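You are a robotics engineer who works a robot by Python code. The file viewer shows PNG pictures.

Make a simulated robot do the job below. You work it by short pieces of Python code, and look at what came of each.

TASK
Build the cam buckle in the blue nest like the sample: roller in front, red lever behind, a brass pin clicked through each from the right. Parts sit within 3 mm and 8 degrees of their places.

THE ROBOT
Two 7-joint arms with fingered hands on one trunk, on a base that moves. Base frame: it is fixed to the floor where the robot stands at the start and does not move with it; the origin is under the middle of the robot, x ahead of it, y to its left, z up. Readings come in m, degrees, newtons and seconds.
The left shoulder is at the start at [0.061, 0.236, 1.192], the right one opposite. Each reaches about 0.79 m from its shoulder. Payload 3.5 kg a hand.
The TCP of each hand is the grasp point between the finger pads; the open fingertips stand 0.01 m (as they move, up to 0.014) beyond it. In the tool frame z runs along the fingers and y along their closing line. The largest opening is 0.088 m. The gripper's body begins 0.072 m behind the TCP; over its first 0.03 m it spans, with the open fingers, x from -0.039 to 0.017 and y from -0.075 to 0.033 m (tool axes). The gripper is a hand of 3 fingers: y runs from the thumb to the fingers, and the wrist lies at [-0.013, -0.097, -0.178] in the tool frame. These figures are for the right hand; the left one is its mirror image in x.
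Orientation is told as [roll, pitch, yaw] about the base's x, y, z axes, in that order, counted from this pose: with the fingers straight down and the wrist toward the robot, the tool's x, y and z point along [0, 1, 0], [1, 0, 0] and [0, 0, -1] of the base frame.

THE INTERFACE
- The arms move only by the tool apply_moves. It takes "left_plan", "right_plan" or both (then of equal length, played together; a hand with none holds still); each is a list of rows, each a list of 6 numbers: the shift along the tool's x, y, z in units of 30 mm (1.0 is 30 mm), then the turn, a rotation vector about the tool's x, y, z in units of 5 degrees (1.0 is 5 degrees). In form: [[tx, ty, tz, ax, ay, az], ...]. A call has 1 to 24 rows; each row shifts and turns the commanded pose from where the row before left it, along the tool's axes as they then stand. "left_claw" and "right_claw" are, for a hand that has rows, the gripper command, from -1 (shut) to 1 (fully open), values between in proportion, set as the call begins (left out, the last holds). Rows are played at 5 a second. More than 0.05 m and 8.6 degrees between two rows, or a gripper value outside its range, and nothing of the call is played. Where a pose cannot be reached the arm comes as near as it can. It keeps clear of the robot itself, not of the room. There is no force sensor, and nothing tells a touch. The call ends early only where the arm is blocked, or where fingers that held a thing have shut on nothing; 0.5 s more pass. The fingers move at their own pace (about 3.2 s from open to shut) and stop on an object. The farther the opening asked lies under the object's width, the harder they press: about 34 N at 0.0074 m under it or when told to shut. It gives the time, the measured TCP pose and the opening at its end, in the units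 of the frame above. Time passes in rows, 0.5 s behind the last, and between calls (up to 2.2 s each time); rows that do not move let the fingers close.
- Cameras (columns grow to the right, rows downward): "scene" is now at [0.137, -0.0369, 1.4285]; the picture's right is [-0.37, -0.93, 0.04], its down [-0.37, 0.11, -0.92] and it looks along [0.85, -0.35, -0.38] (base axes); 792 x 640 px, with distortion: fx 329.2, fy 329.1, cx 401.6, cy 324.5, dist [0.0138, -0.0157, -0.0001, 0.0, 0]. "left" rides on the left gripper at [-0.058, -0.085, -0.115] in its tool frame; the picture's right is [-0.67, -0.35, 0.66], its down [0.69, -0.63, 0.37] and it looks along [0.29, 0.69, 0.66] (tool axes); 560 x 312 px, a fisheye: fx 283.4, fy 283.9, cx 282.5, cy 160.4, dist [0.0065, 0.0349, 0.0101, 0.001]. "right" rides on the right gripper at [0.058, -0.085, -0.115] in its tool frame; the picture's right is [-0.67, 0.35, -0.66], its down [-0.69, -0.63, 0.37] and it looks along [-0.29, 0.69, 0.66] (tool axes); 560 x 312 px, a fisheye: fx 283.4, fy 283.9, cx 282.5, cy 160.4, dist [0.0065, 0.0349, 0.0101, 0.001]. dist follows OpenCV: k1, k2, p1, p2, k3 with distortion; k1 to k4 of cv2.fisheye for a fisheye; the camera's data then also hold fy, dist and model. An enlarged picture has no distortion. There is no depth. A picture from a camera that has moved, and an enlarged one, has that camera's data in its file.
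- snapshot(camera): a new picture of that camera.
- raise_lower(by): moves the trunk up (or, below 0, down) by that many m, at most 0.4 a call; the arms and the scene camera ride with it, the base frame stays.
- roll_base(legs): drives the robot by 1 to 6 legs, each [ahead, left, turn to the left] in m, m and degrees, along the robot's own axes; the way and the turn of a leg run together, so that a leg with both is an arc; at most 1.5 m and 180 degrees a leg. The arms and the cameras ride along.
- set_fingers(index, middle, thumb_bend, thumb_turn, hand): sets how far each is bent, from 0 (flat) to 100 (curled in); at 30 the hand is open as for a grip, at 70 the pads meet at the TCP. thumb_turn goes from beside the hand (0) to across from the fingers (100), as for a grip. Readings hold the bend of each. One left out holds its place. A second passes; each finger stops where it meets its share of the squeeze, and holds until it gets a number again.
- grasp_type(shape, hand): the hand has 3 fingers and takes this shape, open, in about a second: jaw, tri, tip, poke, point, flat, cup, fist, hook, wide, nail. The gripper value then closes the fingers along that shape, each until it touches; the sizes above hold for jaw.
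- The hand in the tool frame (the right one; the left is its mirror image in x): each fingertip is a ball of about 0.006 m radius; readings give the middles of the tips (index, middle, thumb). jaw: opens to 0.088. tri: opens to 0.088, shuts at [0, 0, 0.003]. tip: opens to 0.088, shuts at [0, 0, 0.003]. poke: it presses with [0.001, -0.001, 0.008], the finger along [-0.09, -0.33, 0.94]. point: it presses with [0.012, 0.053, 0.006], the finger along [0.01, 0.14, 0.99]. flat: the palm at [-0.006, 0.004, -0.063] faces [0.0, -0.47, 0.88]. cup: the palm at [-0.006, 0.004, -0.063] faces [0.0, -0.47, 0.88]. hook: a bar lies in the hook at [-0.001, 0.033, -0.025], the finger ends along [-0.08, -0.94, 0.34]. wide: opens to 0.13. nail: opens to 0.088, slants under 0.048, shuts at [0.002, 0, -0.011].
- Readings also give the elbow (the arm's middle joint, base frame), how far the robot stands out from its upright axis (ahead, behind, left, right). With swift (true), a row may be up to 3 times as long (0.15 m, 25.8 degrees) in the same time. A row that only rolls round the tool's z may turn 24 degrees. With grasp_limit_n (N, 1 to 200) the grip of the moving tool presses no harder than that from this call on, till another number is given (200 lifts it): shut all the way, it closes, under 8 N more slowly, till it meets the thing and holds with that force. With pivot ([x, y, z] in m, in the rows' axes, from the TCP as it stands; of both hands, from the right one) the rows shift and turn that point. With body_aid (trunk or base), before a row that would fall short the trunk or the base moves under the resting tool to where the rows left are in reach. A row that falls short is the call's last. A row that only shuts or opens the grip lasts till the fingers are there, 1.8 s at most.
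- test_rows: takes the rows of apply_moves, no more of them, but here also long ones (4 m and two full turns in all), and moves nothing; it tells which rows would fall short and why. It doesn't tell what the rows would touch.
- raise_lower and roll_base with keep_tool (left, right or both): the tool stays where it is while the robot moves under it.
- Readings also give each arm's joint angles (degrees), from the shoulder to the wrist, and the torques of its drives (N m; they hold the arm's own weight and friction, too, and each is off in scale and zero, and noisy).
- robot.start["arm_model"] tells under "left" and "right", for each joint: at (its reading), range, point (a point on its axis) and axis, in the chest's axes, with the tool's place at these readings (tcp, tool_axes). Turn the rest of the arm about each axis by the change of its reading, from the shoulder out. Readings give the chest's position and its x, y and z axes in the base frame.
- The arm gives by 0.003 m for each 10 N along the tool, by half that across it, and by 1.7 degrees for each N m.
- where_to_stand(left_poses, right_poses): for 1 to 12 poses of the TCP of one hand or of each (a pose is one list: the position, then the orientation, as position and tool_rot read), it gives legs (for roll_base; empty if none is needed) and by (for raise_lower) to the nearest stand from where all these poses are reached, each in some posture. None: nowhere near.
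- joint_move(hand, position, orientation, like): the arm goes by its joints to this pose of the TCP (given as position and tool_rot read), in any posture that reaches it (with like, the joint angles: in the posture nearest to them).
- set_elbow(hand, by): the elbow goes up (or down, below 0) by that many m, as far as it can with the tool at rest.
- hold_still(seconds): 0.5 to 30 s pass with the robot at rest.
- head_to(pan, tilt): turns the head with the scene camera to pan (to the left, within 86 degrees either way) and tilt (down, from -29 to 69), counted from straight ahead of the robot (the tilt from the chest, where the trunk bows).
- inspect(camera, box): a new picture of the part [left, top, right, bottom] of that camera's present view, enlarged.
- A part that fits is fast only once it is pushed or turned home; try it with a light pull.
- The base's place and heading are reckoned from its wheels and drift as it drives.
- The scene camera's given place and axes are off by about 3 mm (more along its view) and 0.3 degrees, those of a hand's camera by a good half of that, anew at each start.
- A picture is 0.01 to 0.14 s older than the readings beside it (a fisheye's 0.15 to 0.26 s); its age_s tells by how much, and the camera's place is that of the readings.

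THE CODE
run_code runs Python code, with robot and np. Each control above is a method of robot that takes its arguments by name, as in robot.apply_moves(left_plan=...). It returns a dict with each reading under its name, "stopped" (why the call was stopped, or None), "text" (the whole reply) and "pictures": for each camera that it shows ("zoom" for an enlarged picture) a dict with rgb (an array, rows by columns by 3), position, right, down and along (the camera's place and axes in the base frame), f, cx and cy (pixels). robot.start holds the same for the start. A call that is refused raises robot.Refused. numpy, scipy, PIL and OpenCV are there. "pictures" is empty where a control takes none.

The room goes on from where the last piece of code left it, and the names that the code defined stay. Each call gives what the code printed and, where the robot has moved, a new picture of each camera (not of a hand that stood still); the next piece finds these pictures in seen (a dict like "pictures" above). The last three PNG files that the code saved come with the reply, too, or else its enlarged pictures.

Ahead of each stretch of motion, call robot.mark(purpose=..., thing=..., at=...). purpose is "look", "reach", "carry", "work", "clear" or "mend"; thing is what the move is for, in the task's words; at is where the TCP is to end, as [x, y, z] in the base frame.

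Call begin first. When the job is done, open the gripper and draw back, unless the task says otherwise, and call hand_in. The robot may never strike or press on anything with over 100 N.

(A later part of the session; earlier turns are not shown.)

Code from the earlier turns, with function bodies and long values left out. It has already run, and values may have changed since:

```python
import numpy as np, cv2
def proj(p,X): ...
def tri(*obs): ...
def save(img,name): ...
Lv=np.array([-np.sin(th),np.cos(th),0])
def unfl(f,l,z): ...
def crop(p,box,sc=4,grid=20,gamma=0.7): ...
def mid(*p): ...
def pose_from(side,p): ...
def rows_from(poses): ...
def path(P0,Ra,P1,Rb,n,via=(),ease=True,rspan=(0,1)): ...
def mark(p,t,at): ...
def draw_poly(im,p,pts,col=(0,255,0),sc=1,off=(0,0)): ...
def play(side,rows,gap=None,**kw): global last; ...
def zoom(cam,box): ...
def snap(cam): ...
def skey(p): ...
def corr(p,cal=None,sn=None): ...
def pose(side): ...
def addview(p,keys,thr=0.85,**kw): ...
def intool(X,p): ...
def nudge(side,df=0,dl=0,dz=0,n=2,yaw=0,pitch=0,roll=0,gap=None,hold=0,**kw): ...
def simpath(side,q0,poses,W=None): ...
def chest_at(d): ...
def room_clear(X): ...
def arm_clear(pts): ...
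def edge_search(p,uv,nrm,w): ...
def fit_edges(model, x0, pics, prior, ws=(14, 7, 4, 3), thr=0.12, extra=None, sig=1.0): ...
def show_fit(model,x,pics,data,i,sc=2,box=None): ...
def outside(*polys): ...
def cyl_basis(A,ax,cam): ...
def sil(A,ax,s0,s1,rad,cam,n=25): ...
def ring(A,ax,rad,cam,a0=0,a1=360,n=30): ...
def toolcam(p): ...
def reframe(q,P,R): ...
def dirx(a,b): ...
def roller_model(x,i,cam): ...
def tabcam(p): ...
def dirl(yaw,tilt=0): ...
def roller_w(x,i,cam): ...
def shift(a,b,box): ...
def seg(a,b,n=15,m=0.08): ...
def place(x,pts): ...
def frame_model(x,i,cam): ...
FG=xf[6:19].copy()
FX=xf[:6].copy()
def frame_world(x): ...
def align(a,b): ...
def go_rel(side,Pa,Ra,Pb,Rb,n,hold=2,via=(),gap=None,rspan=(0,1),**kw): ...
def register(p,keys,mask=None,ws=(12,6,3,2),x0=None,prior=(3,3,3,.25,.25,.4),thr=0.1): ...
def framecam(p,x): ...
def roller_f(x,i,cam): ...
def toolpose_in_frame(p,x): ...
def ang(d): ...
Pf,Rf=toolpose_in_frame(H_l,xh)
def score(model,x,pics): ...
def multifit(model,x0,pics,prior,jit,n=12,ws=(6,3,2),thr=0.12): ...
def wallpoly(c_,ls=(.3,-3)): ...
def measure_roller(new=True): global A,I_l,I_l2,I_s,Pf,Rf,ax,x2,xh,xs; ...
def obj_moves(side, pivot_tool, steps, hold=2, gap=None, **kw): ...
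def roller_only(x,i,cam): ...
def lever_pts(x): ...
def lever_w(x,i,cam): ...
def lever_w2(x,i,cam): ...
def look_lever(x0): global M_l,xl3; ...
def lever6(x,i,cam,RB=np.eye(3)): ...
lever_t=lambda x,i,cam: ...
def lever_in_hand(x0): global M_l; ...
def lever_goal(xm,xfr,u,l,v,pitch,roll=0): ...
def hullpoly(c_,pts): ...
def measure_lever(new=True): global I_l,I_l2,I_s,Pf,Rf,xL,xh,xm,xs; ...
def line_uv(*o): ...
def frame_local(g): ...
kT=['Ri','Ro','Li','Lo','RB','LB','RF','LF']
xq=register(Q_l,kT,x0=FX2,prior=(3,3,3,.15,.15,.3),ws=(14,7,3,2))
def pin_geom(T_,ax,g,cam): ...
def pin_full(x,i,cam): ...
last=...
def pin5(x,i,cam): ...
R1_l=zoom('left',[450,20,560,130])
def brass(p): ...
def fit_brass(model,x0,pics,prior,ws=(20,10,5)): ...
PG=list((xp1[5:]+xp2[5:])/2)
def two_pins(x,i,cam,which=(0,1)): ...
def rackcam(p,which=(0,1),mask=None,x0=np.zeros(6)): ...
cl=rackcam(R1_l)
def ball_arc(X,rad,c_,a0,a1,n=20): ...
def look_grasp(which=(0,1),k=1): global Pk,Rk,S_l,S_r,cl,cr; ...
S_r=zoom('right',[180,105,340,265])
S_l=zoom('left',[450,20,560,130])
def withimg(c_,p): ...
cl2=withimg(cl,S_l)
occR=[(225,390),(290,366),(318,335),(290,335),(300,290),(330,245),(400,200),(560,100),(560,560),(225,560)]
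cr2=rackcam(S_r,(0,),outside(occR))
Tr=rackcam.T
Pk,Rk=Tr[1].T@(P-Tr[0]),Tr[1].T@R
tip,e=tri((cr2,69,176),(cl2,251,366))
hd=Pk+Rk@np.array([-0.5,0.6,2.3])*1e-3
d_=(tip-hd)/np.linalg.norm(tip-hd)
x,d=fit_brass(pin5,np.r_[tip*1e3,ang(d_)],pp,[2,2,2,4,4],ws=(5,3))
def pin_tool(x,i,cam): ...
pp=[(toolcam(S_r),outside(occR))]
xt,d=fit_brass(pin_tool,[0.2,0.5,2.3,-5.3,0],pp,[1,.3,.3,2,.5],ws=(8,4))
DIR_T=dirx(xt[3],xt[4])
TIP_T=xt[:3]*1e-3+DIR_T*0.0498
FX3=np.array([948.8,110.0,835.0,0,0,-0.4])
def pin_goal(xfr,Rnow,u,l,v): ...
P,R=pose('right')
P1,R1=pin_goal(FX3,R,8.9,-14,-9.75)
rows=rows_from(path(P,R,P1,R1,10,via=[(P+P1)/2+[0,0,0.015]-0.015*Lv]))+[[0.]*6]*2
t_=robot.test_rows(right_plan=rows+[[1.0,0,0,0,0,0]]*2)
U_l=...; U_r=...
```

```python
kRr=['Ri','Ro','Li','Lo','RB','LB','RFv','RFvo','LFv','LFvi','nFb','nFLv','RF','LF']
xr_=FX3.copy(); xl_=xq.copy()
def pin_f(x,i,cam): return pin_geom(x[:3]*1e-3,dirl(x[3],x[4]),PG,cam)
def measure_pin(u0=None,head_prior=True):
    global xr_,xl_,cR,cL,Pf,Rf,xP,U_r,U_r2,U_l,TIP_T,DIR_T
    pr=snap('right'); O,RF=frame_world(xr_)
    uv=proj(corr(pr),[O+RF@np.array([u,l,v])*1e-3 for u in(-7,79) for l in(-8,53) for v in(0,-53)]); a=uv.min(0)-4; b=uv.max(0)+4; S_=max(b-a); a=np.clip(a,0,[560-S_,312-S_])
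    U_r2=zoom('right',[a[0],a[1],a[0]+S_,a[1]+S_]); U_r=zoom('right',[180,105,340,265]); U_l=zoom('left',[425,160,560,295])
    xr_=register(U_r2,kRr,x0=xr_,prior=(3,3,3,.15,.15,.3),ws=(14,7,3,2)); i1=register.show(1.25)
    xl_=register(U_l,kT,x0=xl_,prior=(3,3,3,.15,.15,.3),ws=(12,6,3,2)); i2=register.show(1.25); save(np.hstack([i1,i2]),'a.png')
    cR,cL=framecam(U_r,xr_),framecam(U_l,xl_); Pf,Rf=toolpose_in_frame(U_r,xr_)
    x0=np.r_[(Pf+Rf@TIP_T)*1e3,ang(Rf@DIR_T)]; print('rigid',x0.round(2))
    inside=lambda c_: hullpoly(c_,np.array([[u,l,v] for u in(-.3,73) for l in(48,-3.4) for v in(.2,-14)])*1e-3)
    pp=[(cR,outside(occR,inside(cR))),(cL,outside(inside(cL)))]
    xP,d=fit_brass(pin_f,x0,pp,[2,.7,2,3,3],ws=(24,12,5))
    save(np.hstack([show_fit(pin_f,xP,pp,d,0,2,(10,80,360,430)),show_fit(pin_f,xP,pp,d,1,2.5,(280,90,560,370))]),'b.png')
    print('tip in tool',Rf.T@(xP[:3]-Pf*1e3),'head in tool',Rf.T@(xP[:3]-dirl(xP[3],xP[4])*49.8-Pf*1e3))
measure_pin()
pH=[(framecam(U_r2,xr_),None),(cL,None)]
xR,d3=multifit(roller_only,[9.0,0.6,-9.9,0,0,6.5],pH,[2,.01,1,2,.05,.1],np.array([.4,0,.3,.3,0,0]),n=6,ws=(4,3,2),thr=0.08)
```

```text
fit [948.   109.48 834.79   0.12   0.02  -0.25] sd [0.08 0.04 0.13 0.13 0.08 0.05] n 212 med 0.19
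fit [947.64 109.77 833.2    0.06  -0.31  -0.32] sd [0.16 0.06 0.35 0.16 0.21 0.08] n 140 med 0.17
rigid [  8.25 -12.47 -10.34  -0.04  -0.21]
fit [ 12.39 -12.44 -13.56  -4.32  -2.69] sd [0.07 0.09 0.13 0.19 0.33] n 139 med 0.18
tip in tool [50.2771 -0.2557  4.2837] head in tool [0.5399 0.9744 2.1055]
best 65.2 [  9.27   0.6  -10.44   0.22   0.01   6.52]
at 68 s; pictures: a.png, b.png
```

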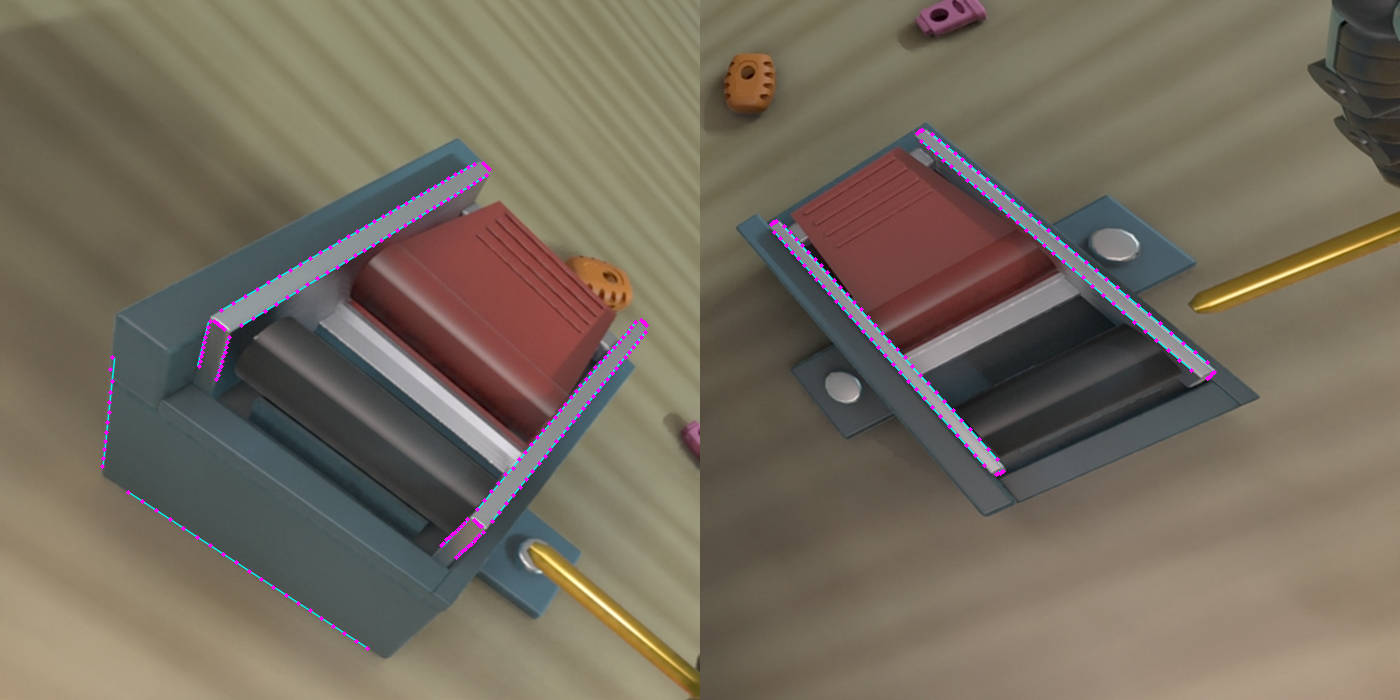

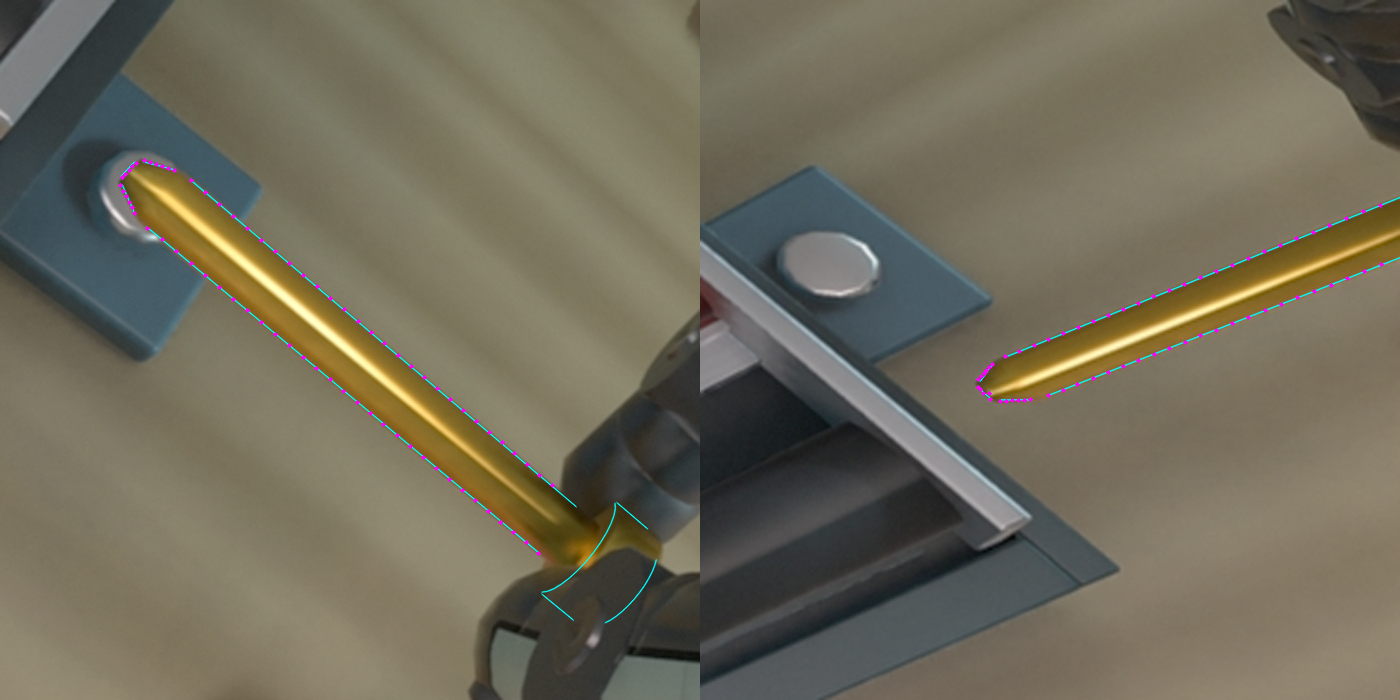

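```python
def adopt():
    global TIP_T,DIR_T
    TIP_T=Rf.T@(xP[:3]*1e-3-Pf); DIR_T=Rf.T@dirl(xP[3],xP[4])
adopt()
mark('carry','brass pin',unfl(0.956,0.053,0.827))
obj_moves('right',TIP_T,[(3,9.0-xP[0],-6.2-xP[1],-9.9-xP[2],-xP[3],0,-xP[4])])
measure_pin()
```

```text
t 68.7 stopped None | pose [0.9564 0.0526 0.8268] [ 2.39  0.15 -2.08] | read [0.958  0.0532 0.828 ] [2.3, 0.1, -29.0]
  gap 0.004 bend [66.0, 100.0, 68.0, 100.0] tips [[0.0022, 0.0091, 0.0038], [-0.0063, -0.0017, -0.049], [0.001, -0.008, 0.0021]]
  q [108.3, 7.4, -109.3, 86.2, -140.4, 86.6, -71.7] tau [13.0, 5.27, 4.51, -0.56, -0.36, 0.18, 0.06] elbow [ 0.9247 -0.1902  1.1733] chest [0.4184, -0.4023, 1.1422]
fit [948.14 107.95 834.25   0.09   0.03  -0.27] sd [0.08 0.03 0.12 0.1  0.07 0.05] n 212 med 0.21
fit [947.35 109.84 833.23   0.09  -0.4   -0.31] sd [0.14 0.06 0.35 0.16 0.24 0.08] n 140 med 0.18
rigid [ 9.82 -4.94 -9.59 -0.39 -0.2 ]
fit [ 9.33 -5.17 -9.63 -0.   -0.09] sd [0.06 0.06 0.11 0.13 0.26] n 143 med 0.16
tip in tool [50.0361 -0.7334  4.3125] head in tool [0.3041 0.8321 2.2356]
at 69 s; pictures: scene, right, a.png, b.png
```

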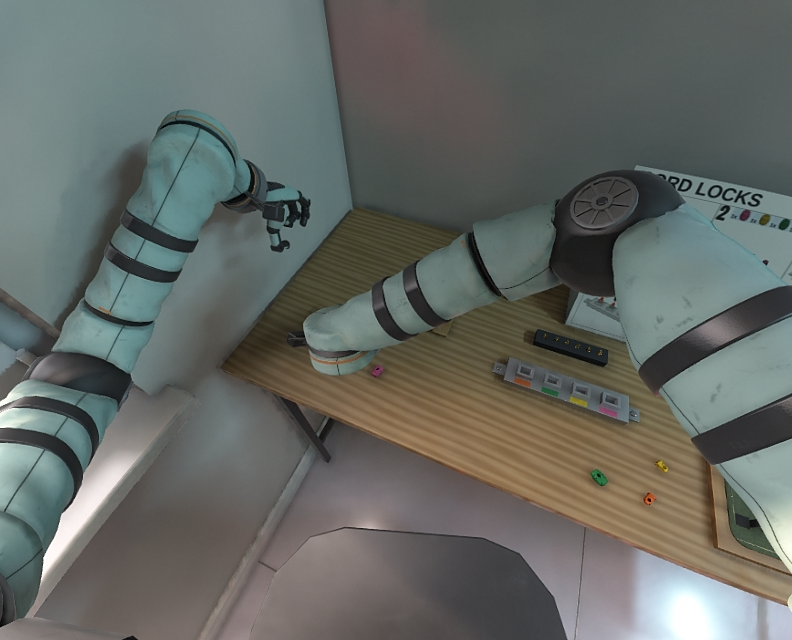

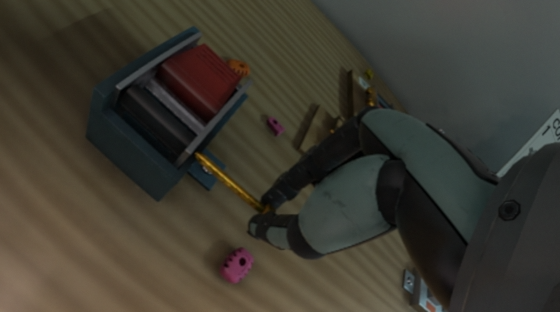

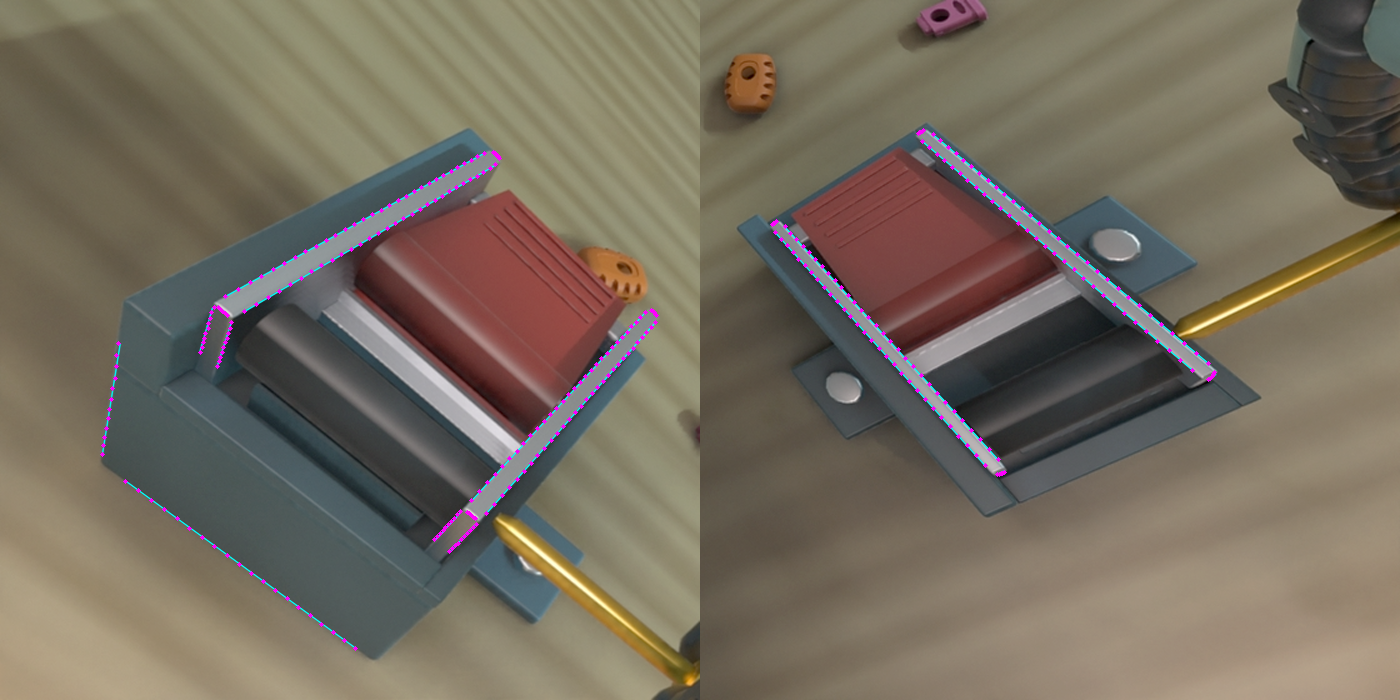

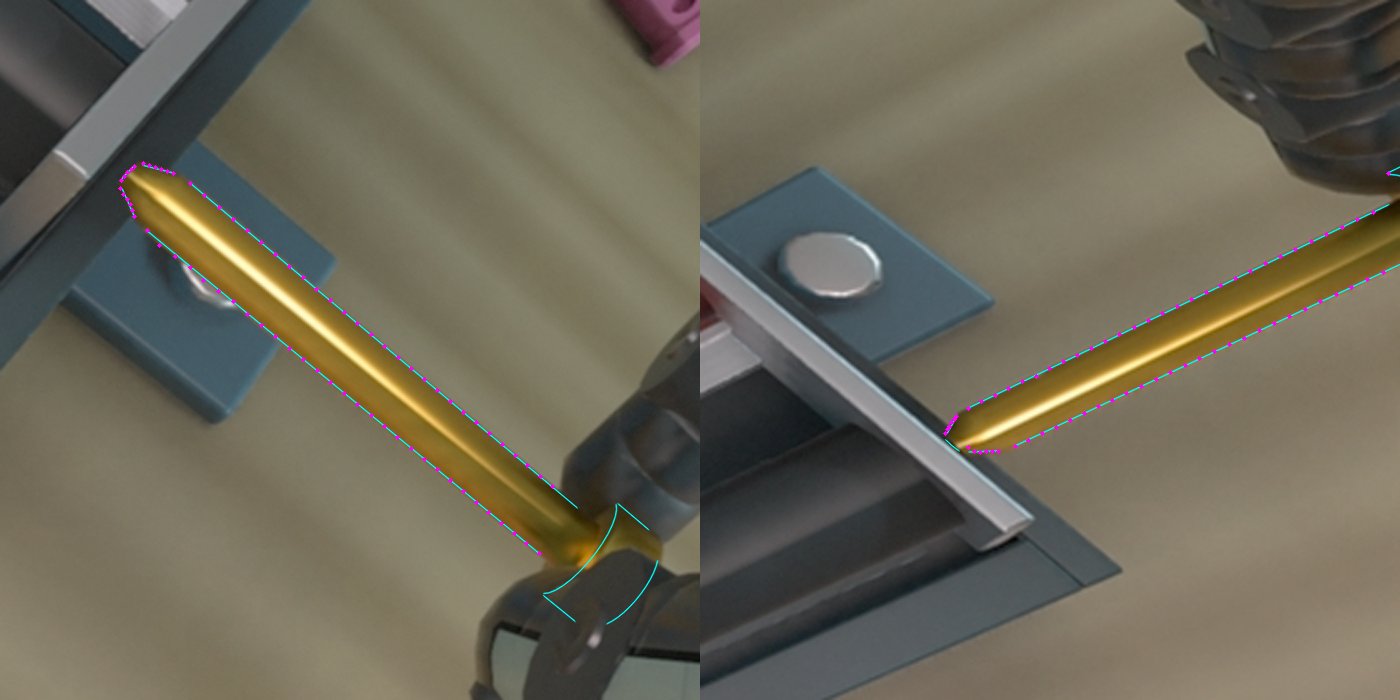

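```python
adopt()
mark('work','brass pin',unfl(0.957,0.065,0.827))
obj_moves('right',TIP_T,[(5,-0.25,12,-0.1,0,0,0)],hold=1)
measure_pin()
```

```text
t 69.9 stopped None | pose [0.9571 0.0652 0.829 ] [ 2.4   0.16 -2.08] | read [0.957  0.0654 0.8274] [2.3, 0.1, -29.1]
  gap 0.004 bend [66.0, 100.0, 68.0, 100.0] tips [[0.0022, 0.0091, 0.0038], [-0.0063, -0.0017, -0.049], [0.001, -0.008, 0.0021]]
  q [108.3, 5.4, -108.8, 82.8, -139.3, 86.5, -73.3] tau [13.41, 4.93, 4.55, -0.74, -0.4, 0.22, 0.08] elbow [ 0.9175 -0.1815  1.1705] chest [0.4184, -0.4022, 1.1422]
fit [953.99 109.83 830.42   0.07   2.04  -0.28] sd [0.12 0.05 0.17 0.14 0.12 0.08] n 194 med 0.81
fit [947.25 109.68 833.25   0.13  -0.48  -0.3 ] sd [0.13 0.06 0.34 0.16 0.22 0.08] n 140 med 0.19
rigid [ 4.31  5.53 -3.45  0.   -0.06]
fit [ 3.55  5.87 -2.37  0.07 -0.07] sd [0.13 0.28 0.21 0.24 0.4 ] n 85 med 0.1
tip in tool [50.4017 -1.4686  3.2202] head in tool [0.6719 0.1575 1.1384]
at 70 s; pictures: scene, right, a.png, b.png
```

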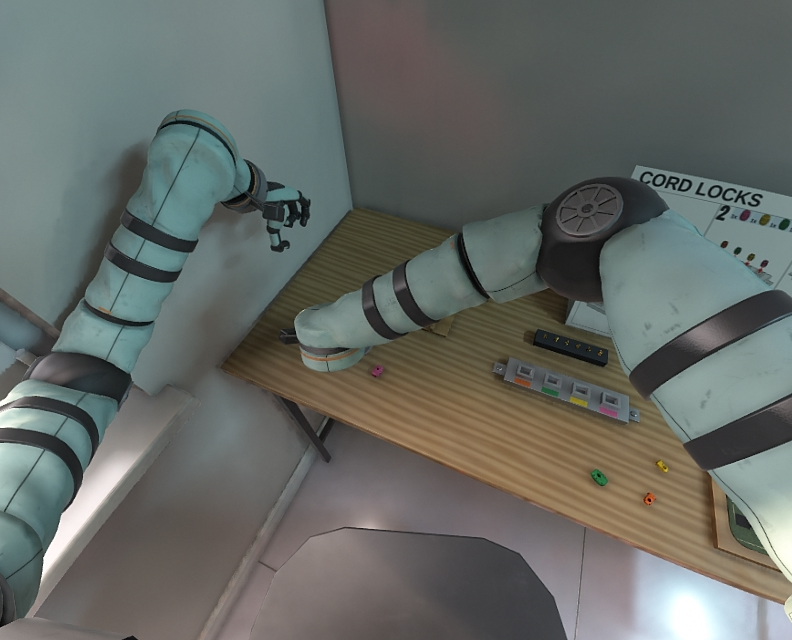

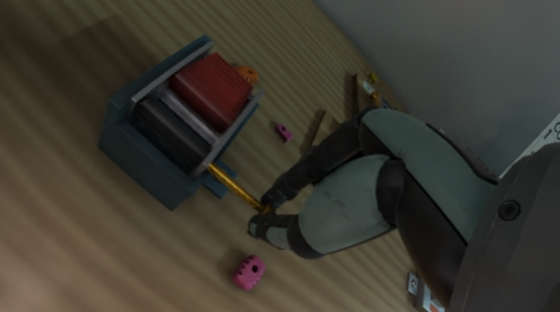

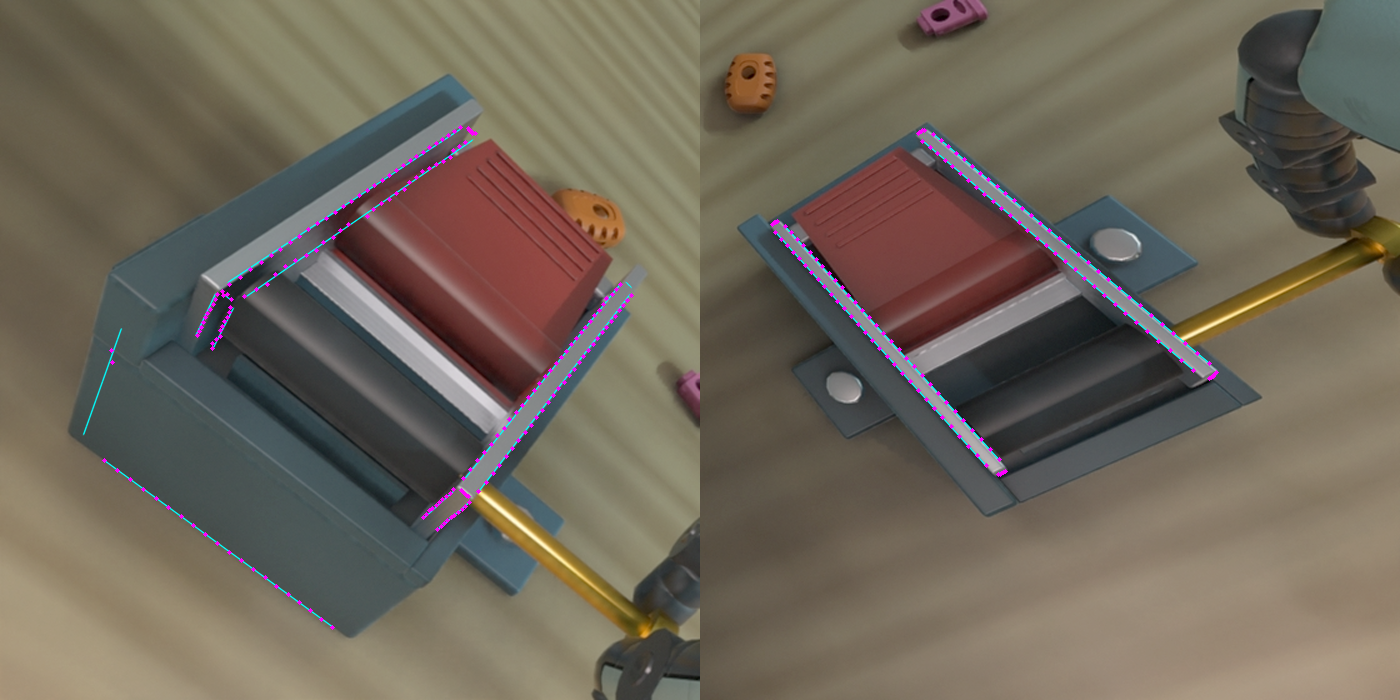

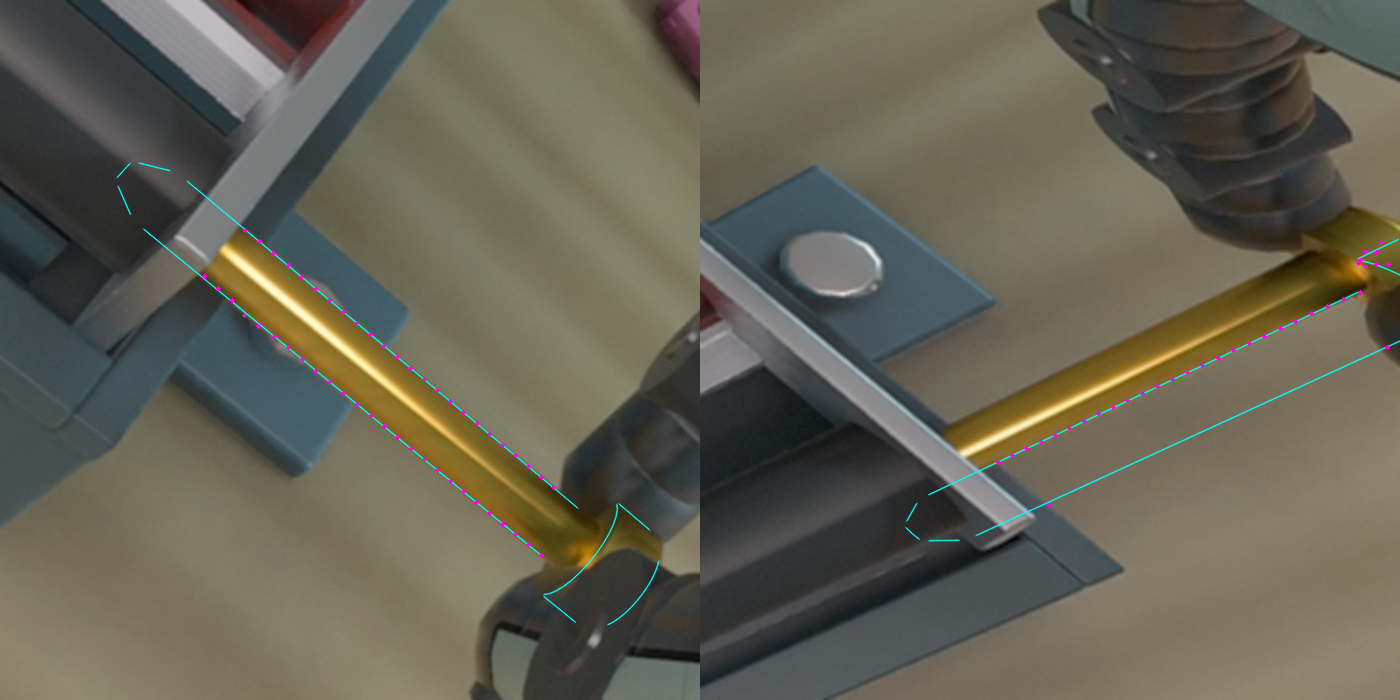

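```python
def register(p,keys,mask=None,ws=(12,6,3,2),x0=None,prior=(3,3,3,.25,.25,.4),thr=0.1):
    d=frame_local(FG); m=lambda x,i,cam:[place(x,d[k]) for k in keys]
    pp=[(tabcam(p),mask)]; x,dat=multifit(m,FX if x0 is None else x0,pp,prior,np.array([1.2,1.2,1.2,0,0,0]),n=8,ws=ws,thr=thr)
    register.show=lambda sc=2,box=None: show_fit(m,x,pp,dat,0,sc,box)
    return x
xr_=np.array([948.1,109.3,834.5,0.1,0.03,-0.27]); xl_[3:]=[0.05,-0.25,-0.3]
measure_pin()
if abs(xP[0]-9)<1 and abs(xP[2]+9.8)<1 and abs(xP[1]-6.8)<1.5:
    mark('work','brass pin',unfl(0.957,0.0955,0.827))
    hd=xP[:3]-dirl(xP[3],xP[4])*49.8
    obj_moves('right',TIP_T,[(8,9.0-hd[0]+0.15,37.3-xP[1],-9.8-hd[2],0,0,0)],hold=1)
    measure_pin()
```

```text
best 105.9 [949.43 110.61 837.12   0.23  -0.02  -0.26]
best 74.9 [947.64 109.68 832.95   0.06  -0.24  -0.37]
rigid [  8.75   4.73 -10.32  -0.02  -0.22]
fit [ 8.38  4.74 -9.71  0.03 -0.23] sd [0.1  0.09 0.19 0.18 0.37] n 119 med 0.11
tip in tool [50.0566 -1.1046  3.7015] head in tool [0.3264 0.5001 1.6097]
at 70 s; pictures: a.png, b.png
```

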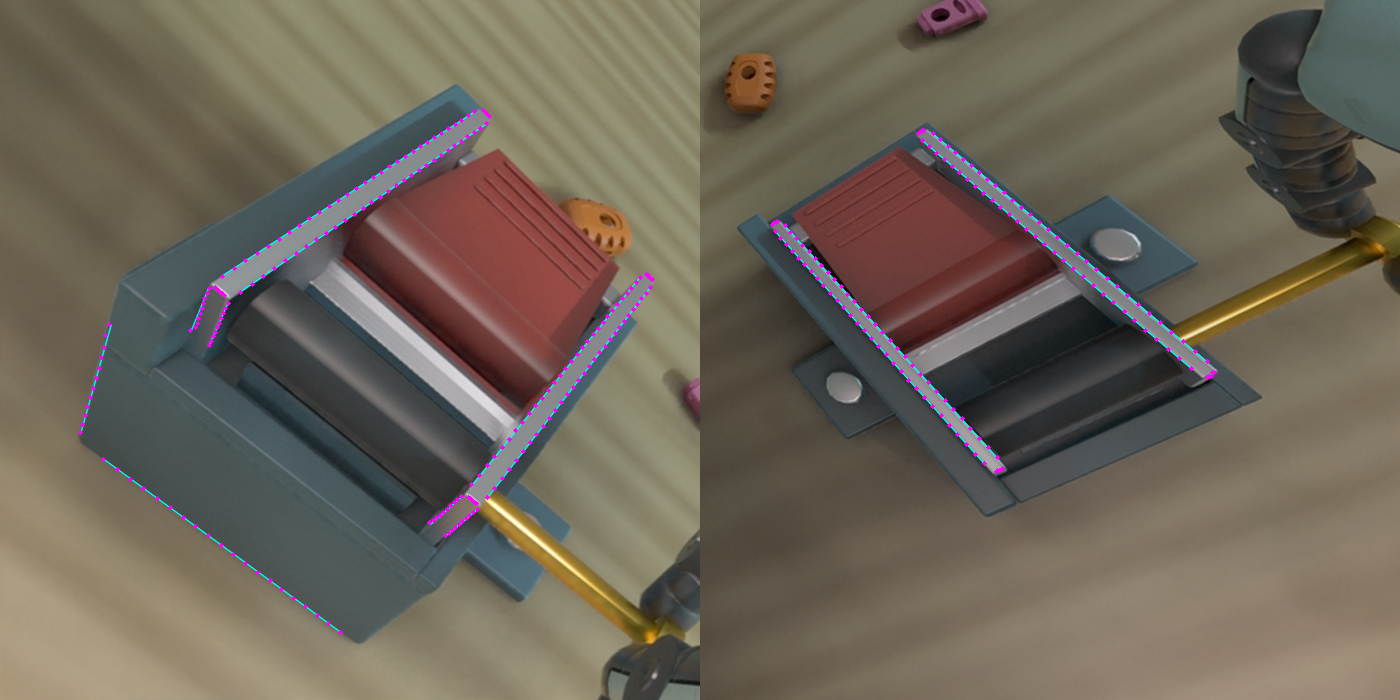

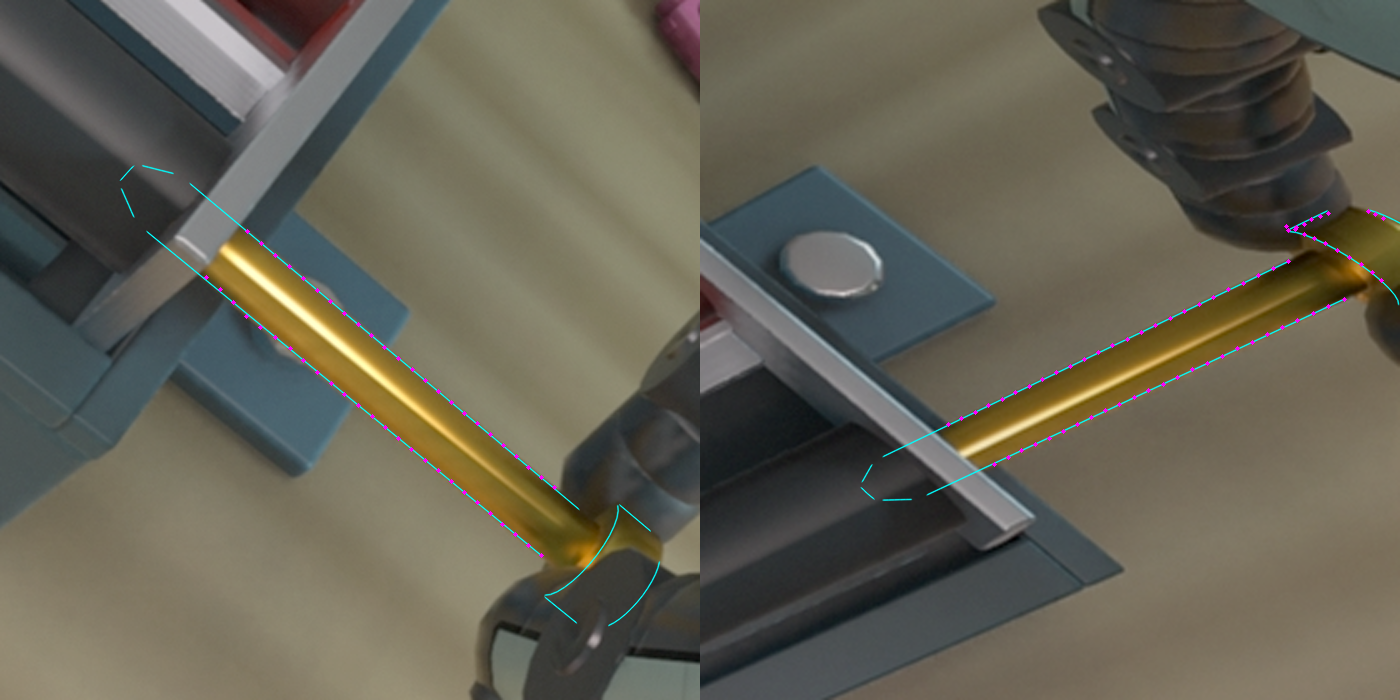

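```python
mark('work','brass pin',unfl(0.957,0.096,0.827))
obj_moves('right',TIP_T,[(7,0.45,28,-0.1,0,0,0),(1,0,3,0,0,0,0)],hold=2)
measure_pin()
```

```text
t 72.0 stopped None | pose [0.957  0.0934 0.828 ] [ 2.31  0.12 -2.1 ] | read [0.9578 0.0936 0.828 ] [2.3, 0.2, -29.2]
  gap 0.0036 bend [70.0, 100.0, 68.0, 100.0] tips [[0.0007, 0.0058, 0.0035], [-0.0063, -0.0017, -0.049], [-0.0001, -0.0055, 0.002]]
  q [107.8, 0.5, -107.9, 73.5, -136.7, 85.8, -77.9] tau [14.18, 4.2, 5.53, -1.31, -0.68, -0.6, 0.17] elbow [ 0.903  -0.1617  1.1612] chest [0.4172, -0.4031, 1.1418]
best 92.2 [948.4  108.35 835.34   0.6   -0.09  -0.22]
best 66.4 [947.44 109.79 833.09   0.09  -0.35  -0.32]
rigid [  9.59  35.14 -10.02  -0.07  -0.68]
fit [ 31.67  28.84 -11.17 -32.76  -2.34] sd [0.63 0.5  1.43 0.99 1.83] n 59 med 0.68
tip in tool [44.4422 21.538   5.2232] head in tool [ 1.815  -4.0082  2.0064]
at 72 s; pictures: scene, right, a.png, b.png
```

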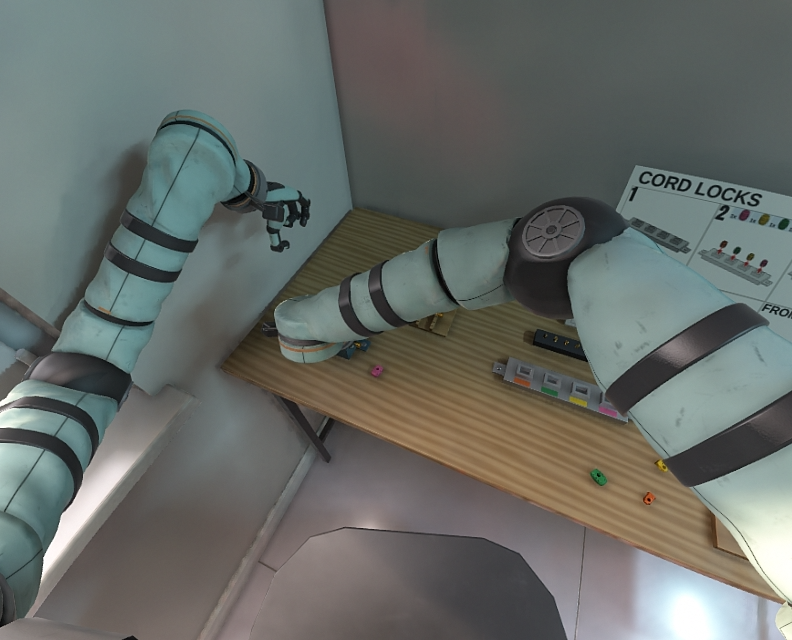

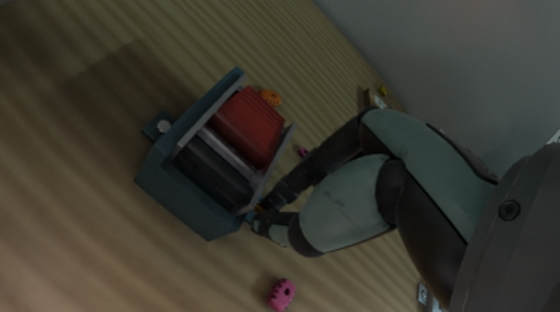

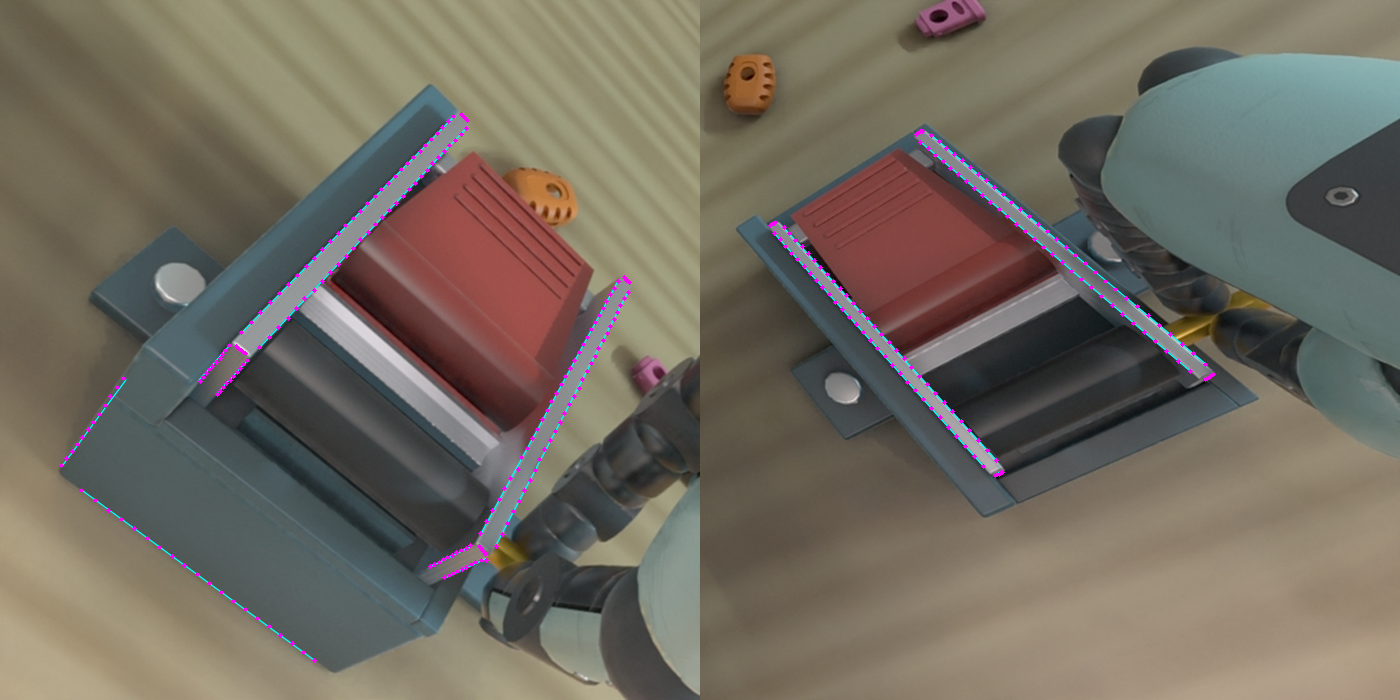

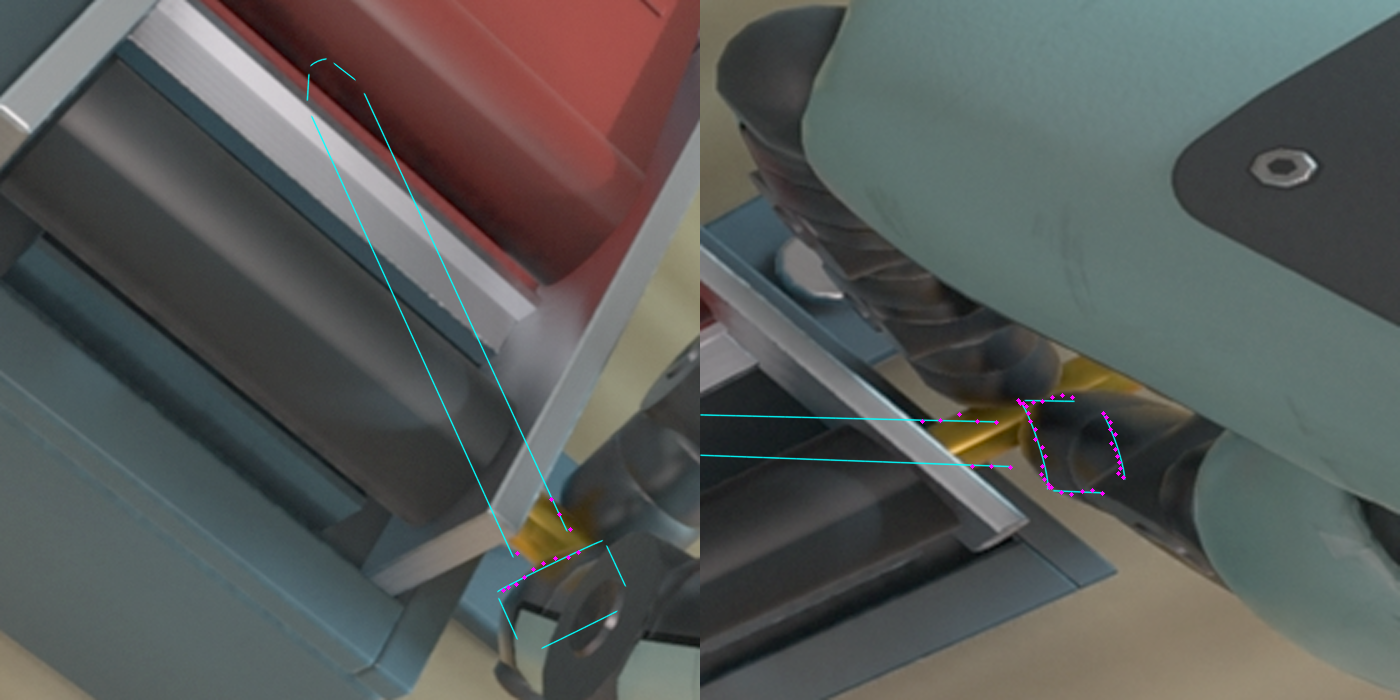

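```python
V_l=zoom('left',[480,185,560,265]); V_r=zoom('right',[215,160,308,253]); V_s=zoom('scene',[300,300,400,381])
cl_=framecam(V_l,xl_); cr_=framecam(V_r,xr_)
im=crop(V_l,(0,0,560,560),2,0)
for l_ in range(-30,1,5):
    draw_poly(im,cl_,np.array([[8.9,l_,-4.9],[9.9,l_,-4.9]])*1e-3,(0,255,255),2)
    u_=proj(cl_,np.array([8.9,l_,-4.9])*1e-3)[0]*2; cv2.putText(im,str(l_),(int(u_[0]),int(u_[1])+14),0,0.4,(0,255,255),1)
save(im,'a.png'); save(crop(V_r,(0,0,560,560),2,0,0.6),'b.png'); save(crop(V_s,(0,0,792,639),1.3,0,0.6),'c.png')
print(last['text'])
```

```text
time_s: 72.0
left_position: [1.0095, -0.2745, 0.978]
left_tool_rot: [-0.3, -0.1, -23.2]
left_finger_gap: 0.0445
left_shape: nail
left_bend: [56.0, 93.0, 38.0, 100.0]
left_fingertips: [[0.0002, 0.0284, -0.0107], [0.0075, -0.0032, -0.04], [-0.0012, -0.0298, -0.0109]]
left_joint angles: [52.2, 39.5, -13.3, 100.6, 80.0, -113.2, 56.9]
left_joint torques: [11.28, 4.79, 2.81, 3.63, 0.18, -0.13, -0.02]
left_elbow: [0.7452, -0.0629, 0.9972]
right_position: [0.8959, -0.3514, 0.828]
right_tool_rot: [2.3, 0.2, -29.2]
right_finger_gap: 0.0036
right_shape: tip
right_bend: [70.0, 100.0, 68.0, 100.0]
right_fingertips: [[0.0007, 0.0058, 0.0035], [-0.0063, -0.0017, -0.049], [-0.0001, -0.0055, 0.002]]
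right_joint angles: [107.8, 0.5, -107.9, 73.5, -136.7, 85.8, -77.9]
right_joint torques: [14.18, 4.2, 5.53, -1.31, -0.68, -0.6, 0.17]
right_elbow: [0.7312, -0.554, 1.1612]
right joints allow a turn about the tool's z of: [10.0, -80.0]
trunk travel left (down, up): [-0.219, 0.235]
robot x, y, heading: [0.3993, -0.4021, -8.6]
stands out: [0.641, 0.255, 0.462, 0.313]
chest position: [0.4172, -0.4031, 1.1418]
chest axes: [[0.9775, -0.1487, -0.1494], [0.1503, 0.9886, -0.0006], [0.1478, -0.0218, 0.9888]]
head pan, tilt: [4.1, 45.0]
at 72 s; pictures: a.png, b.png, c.png
```

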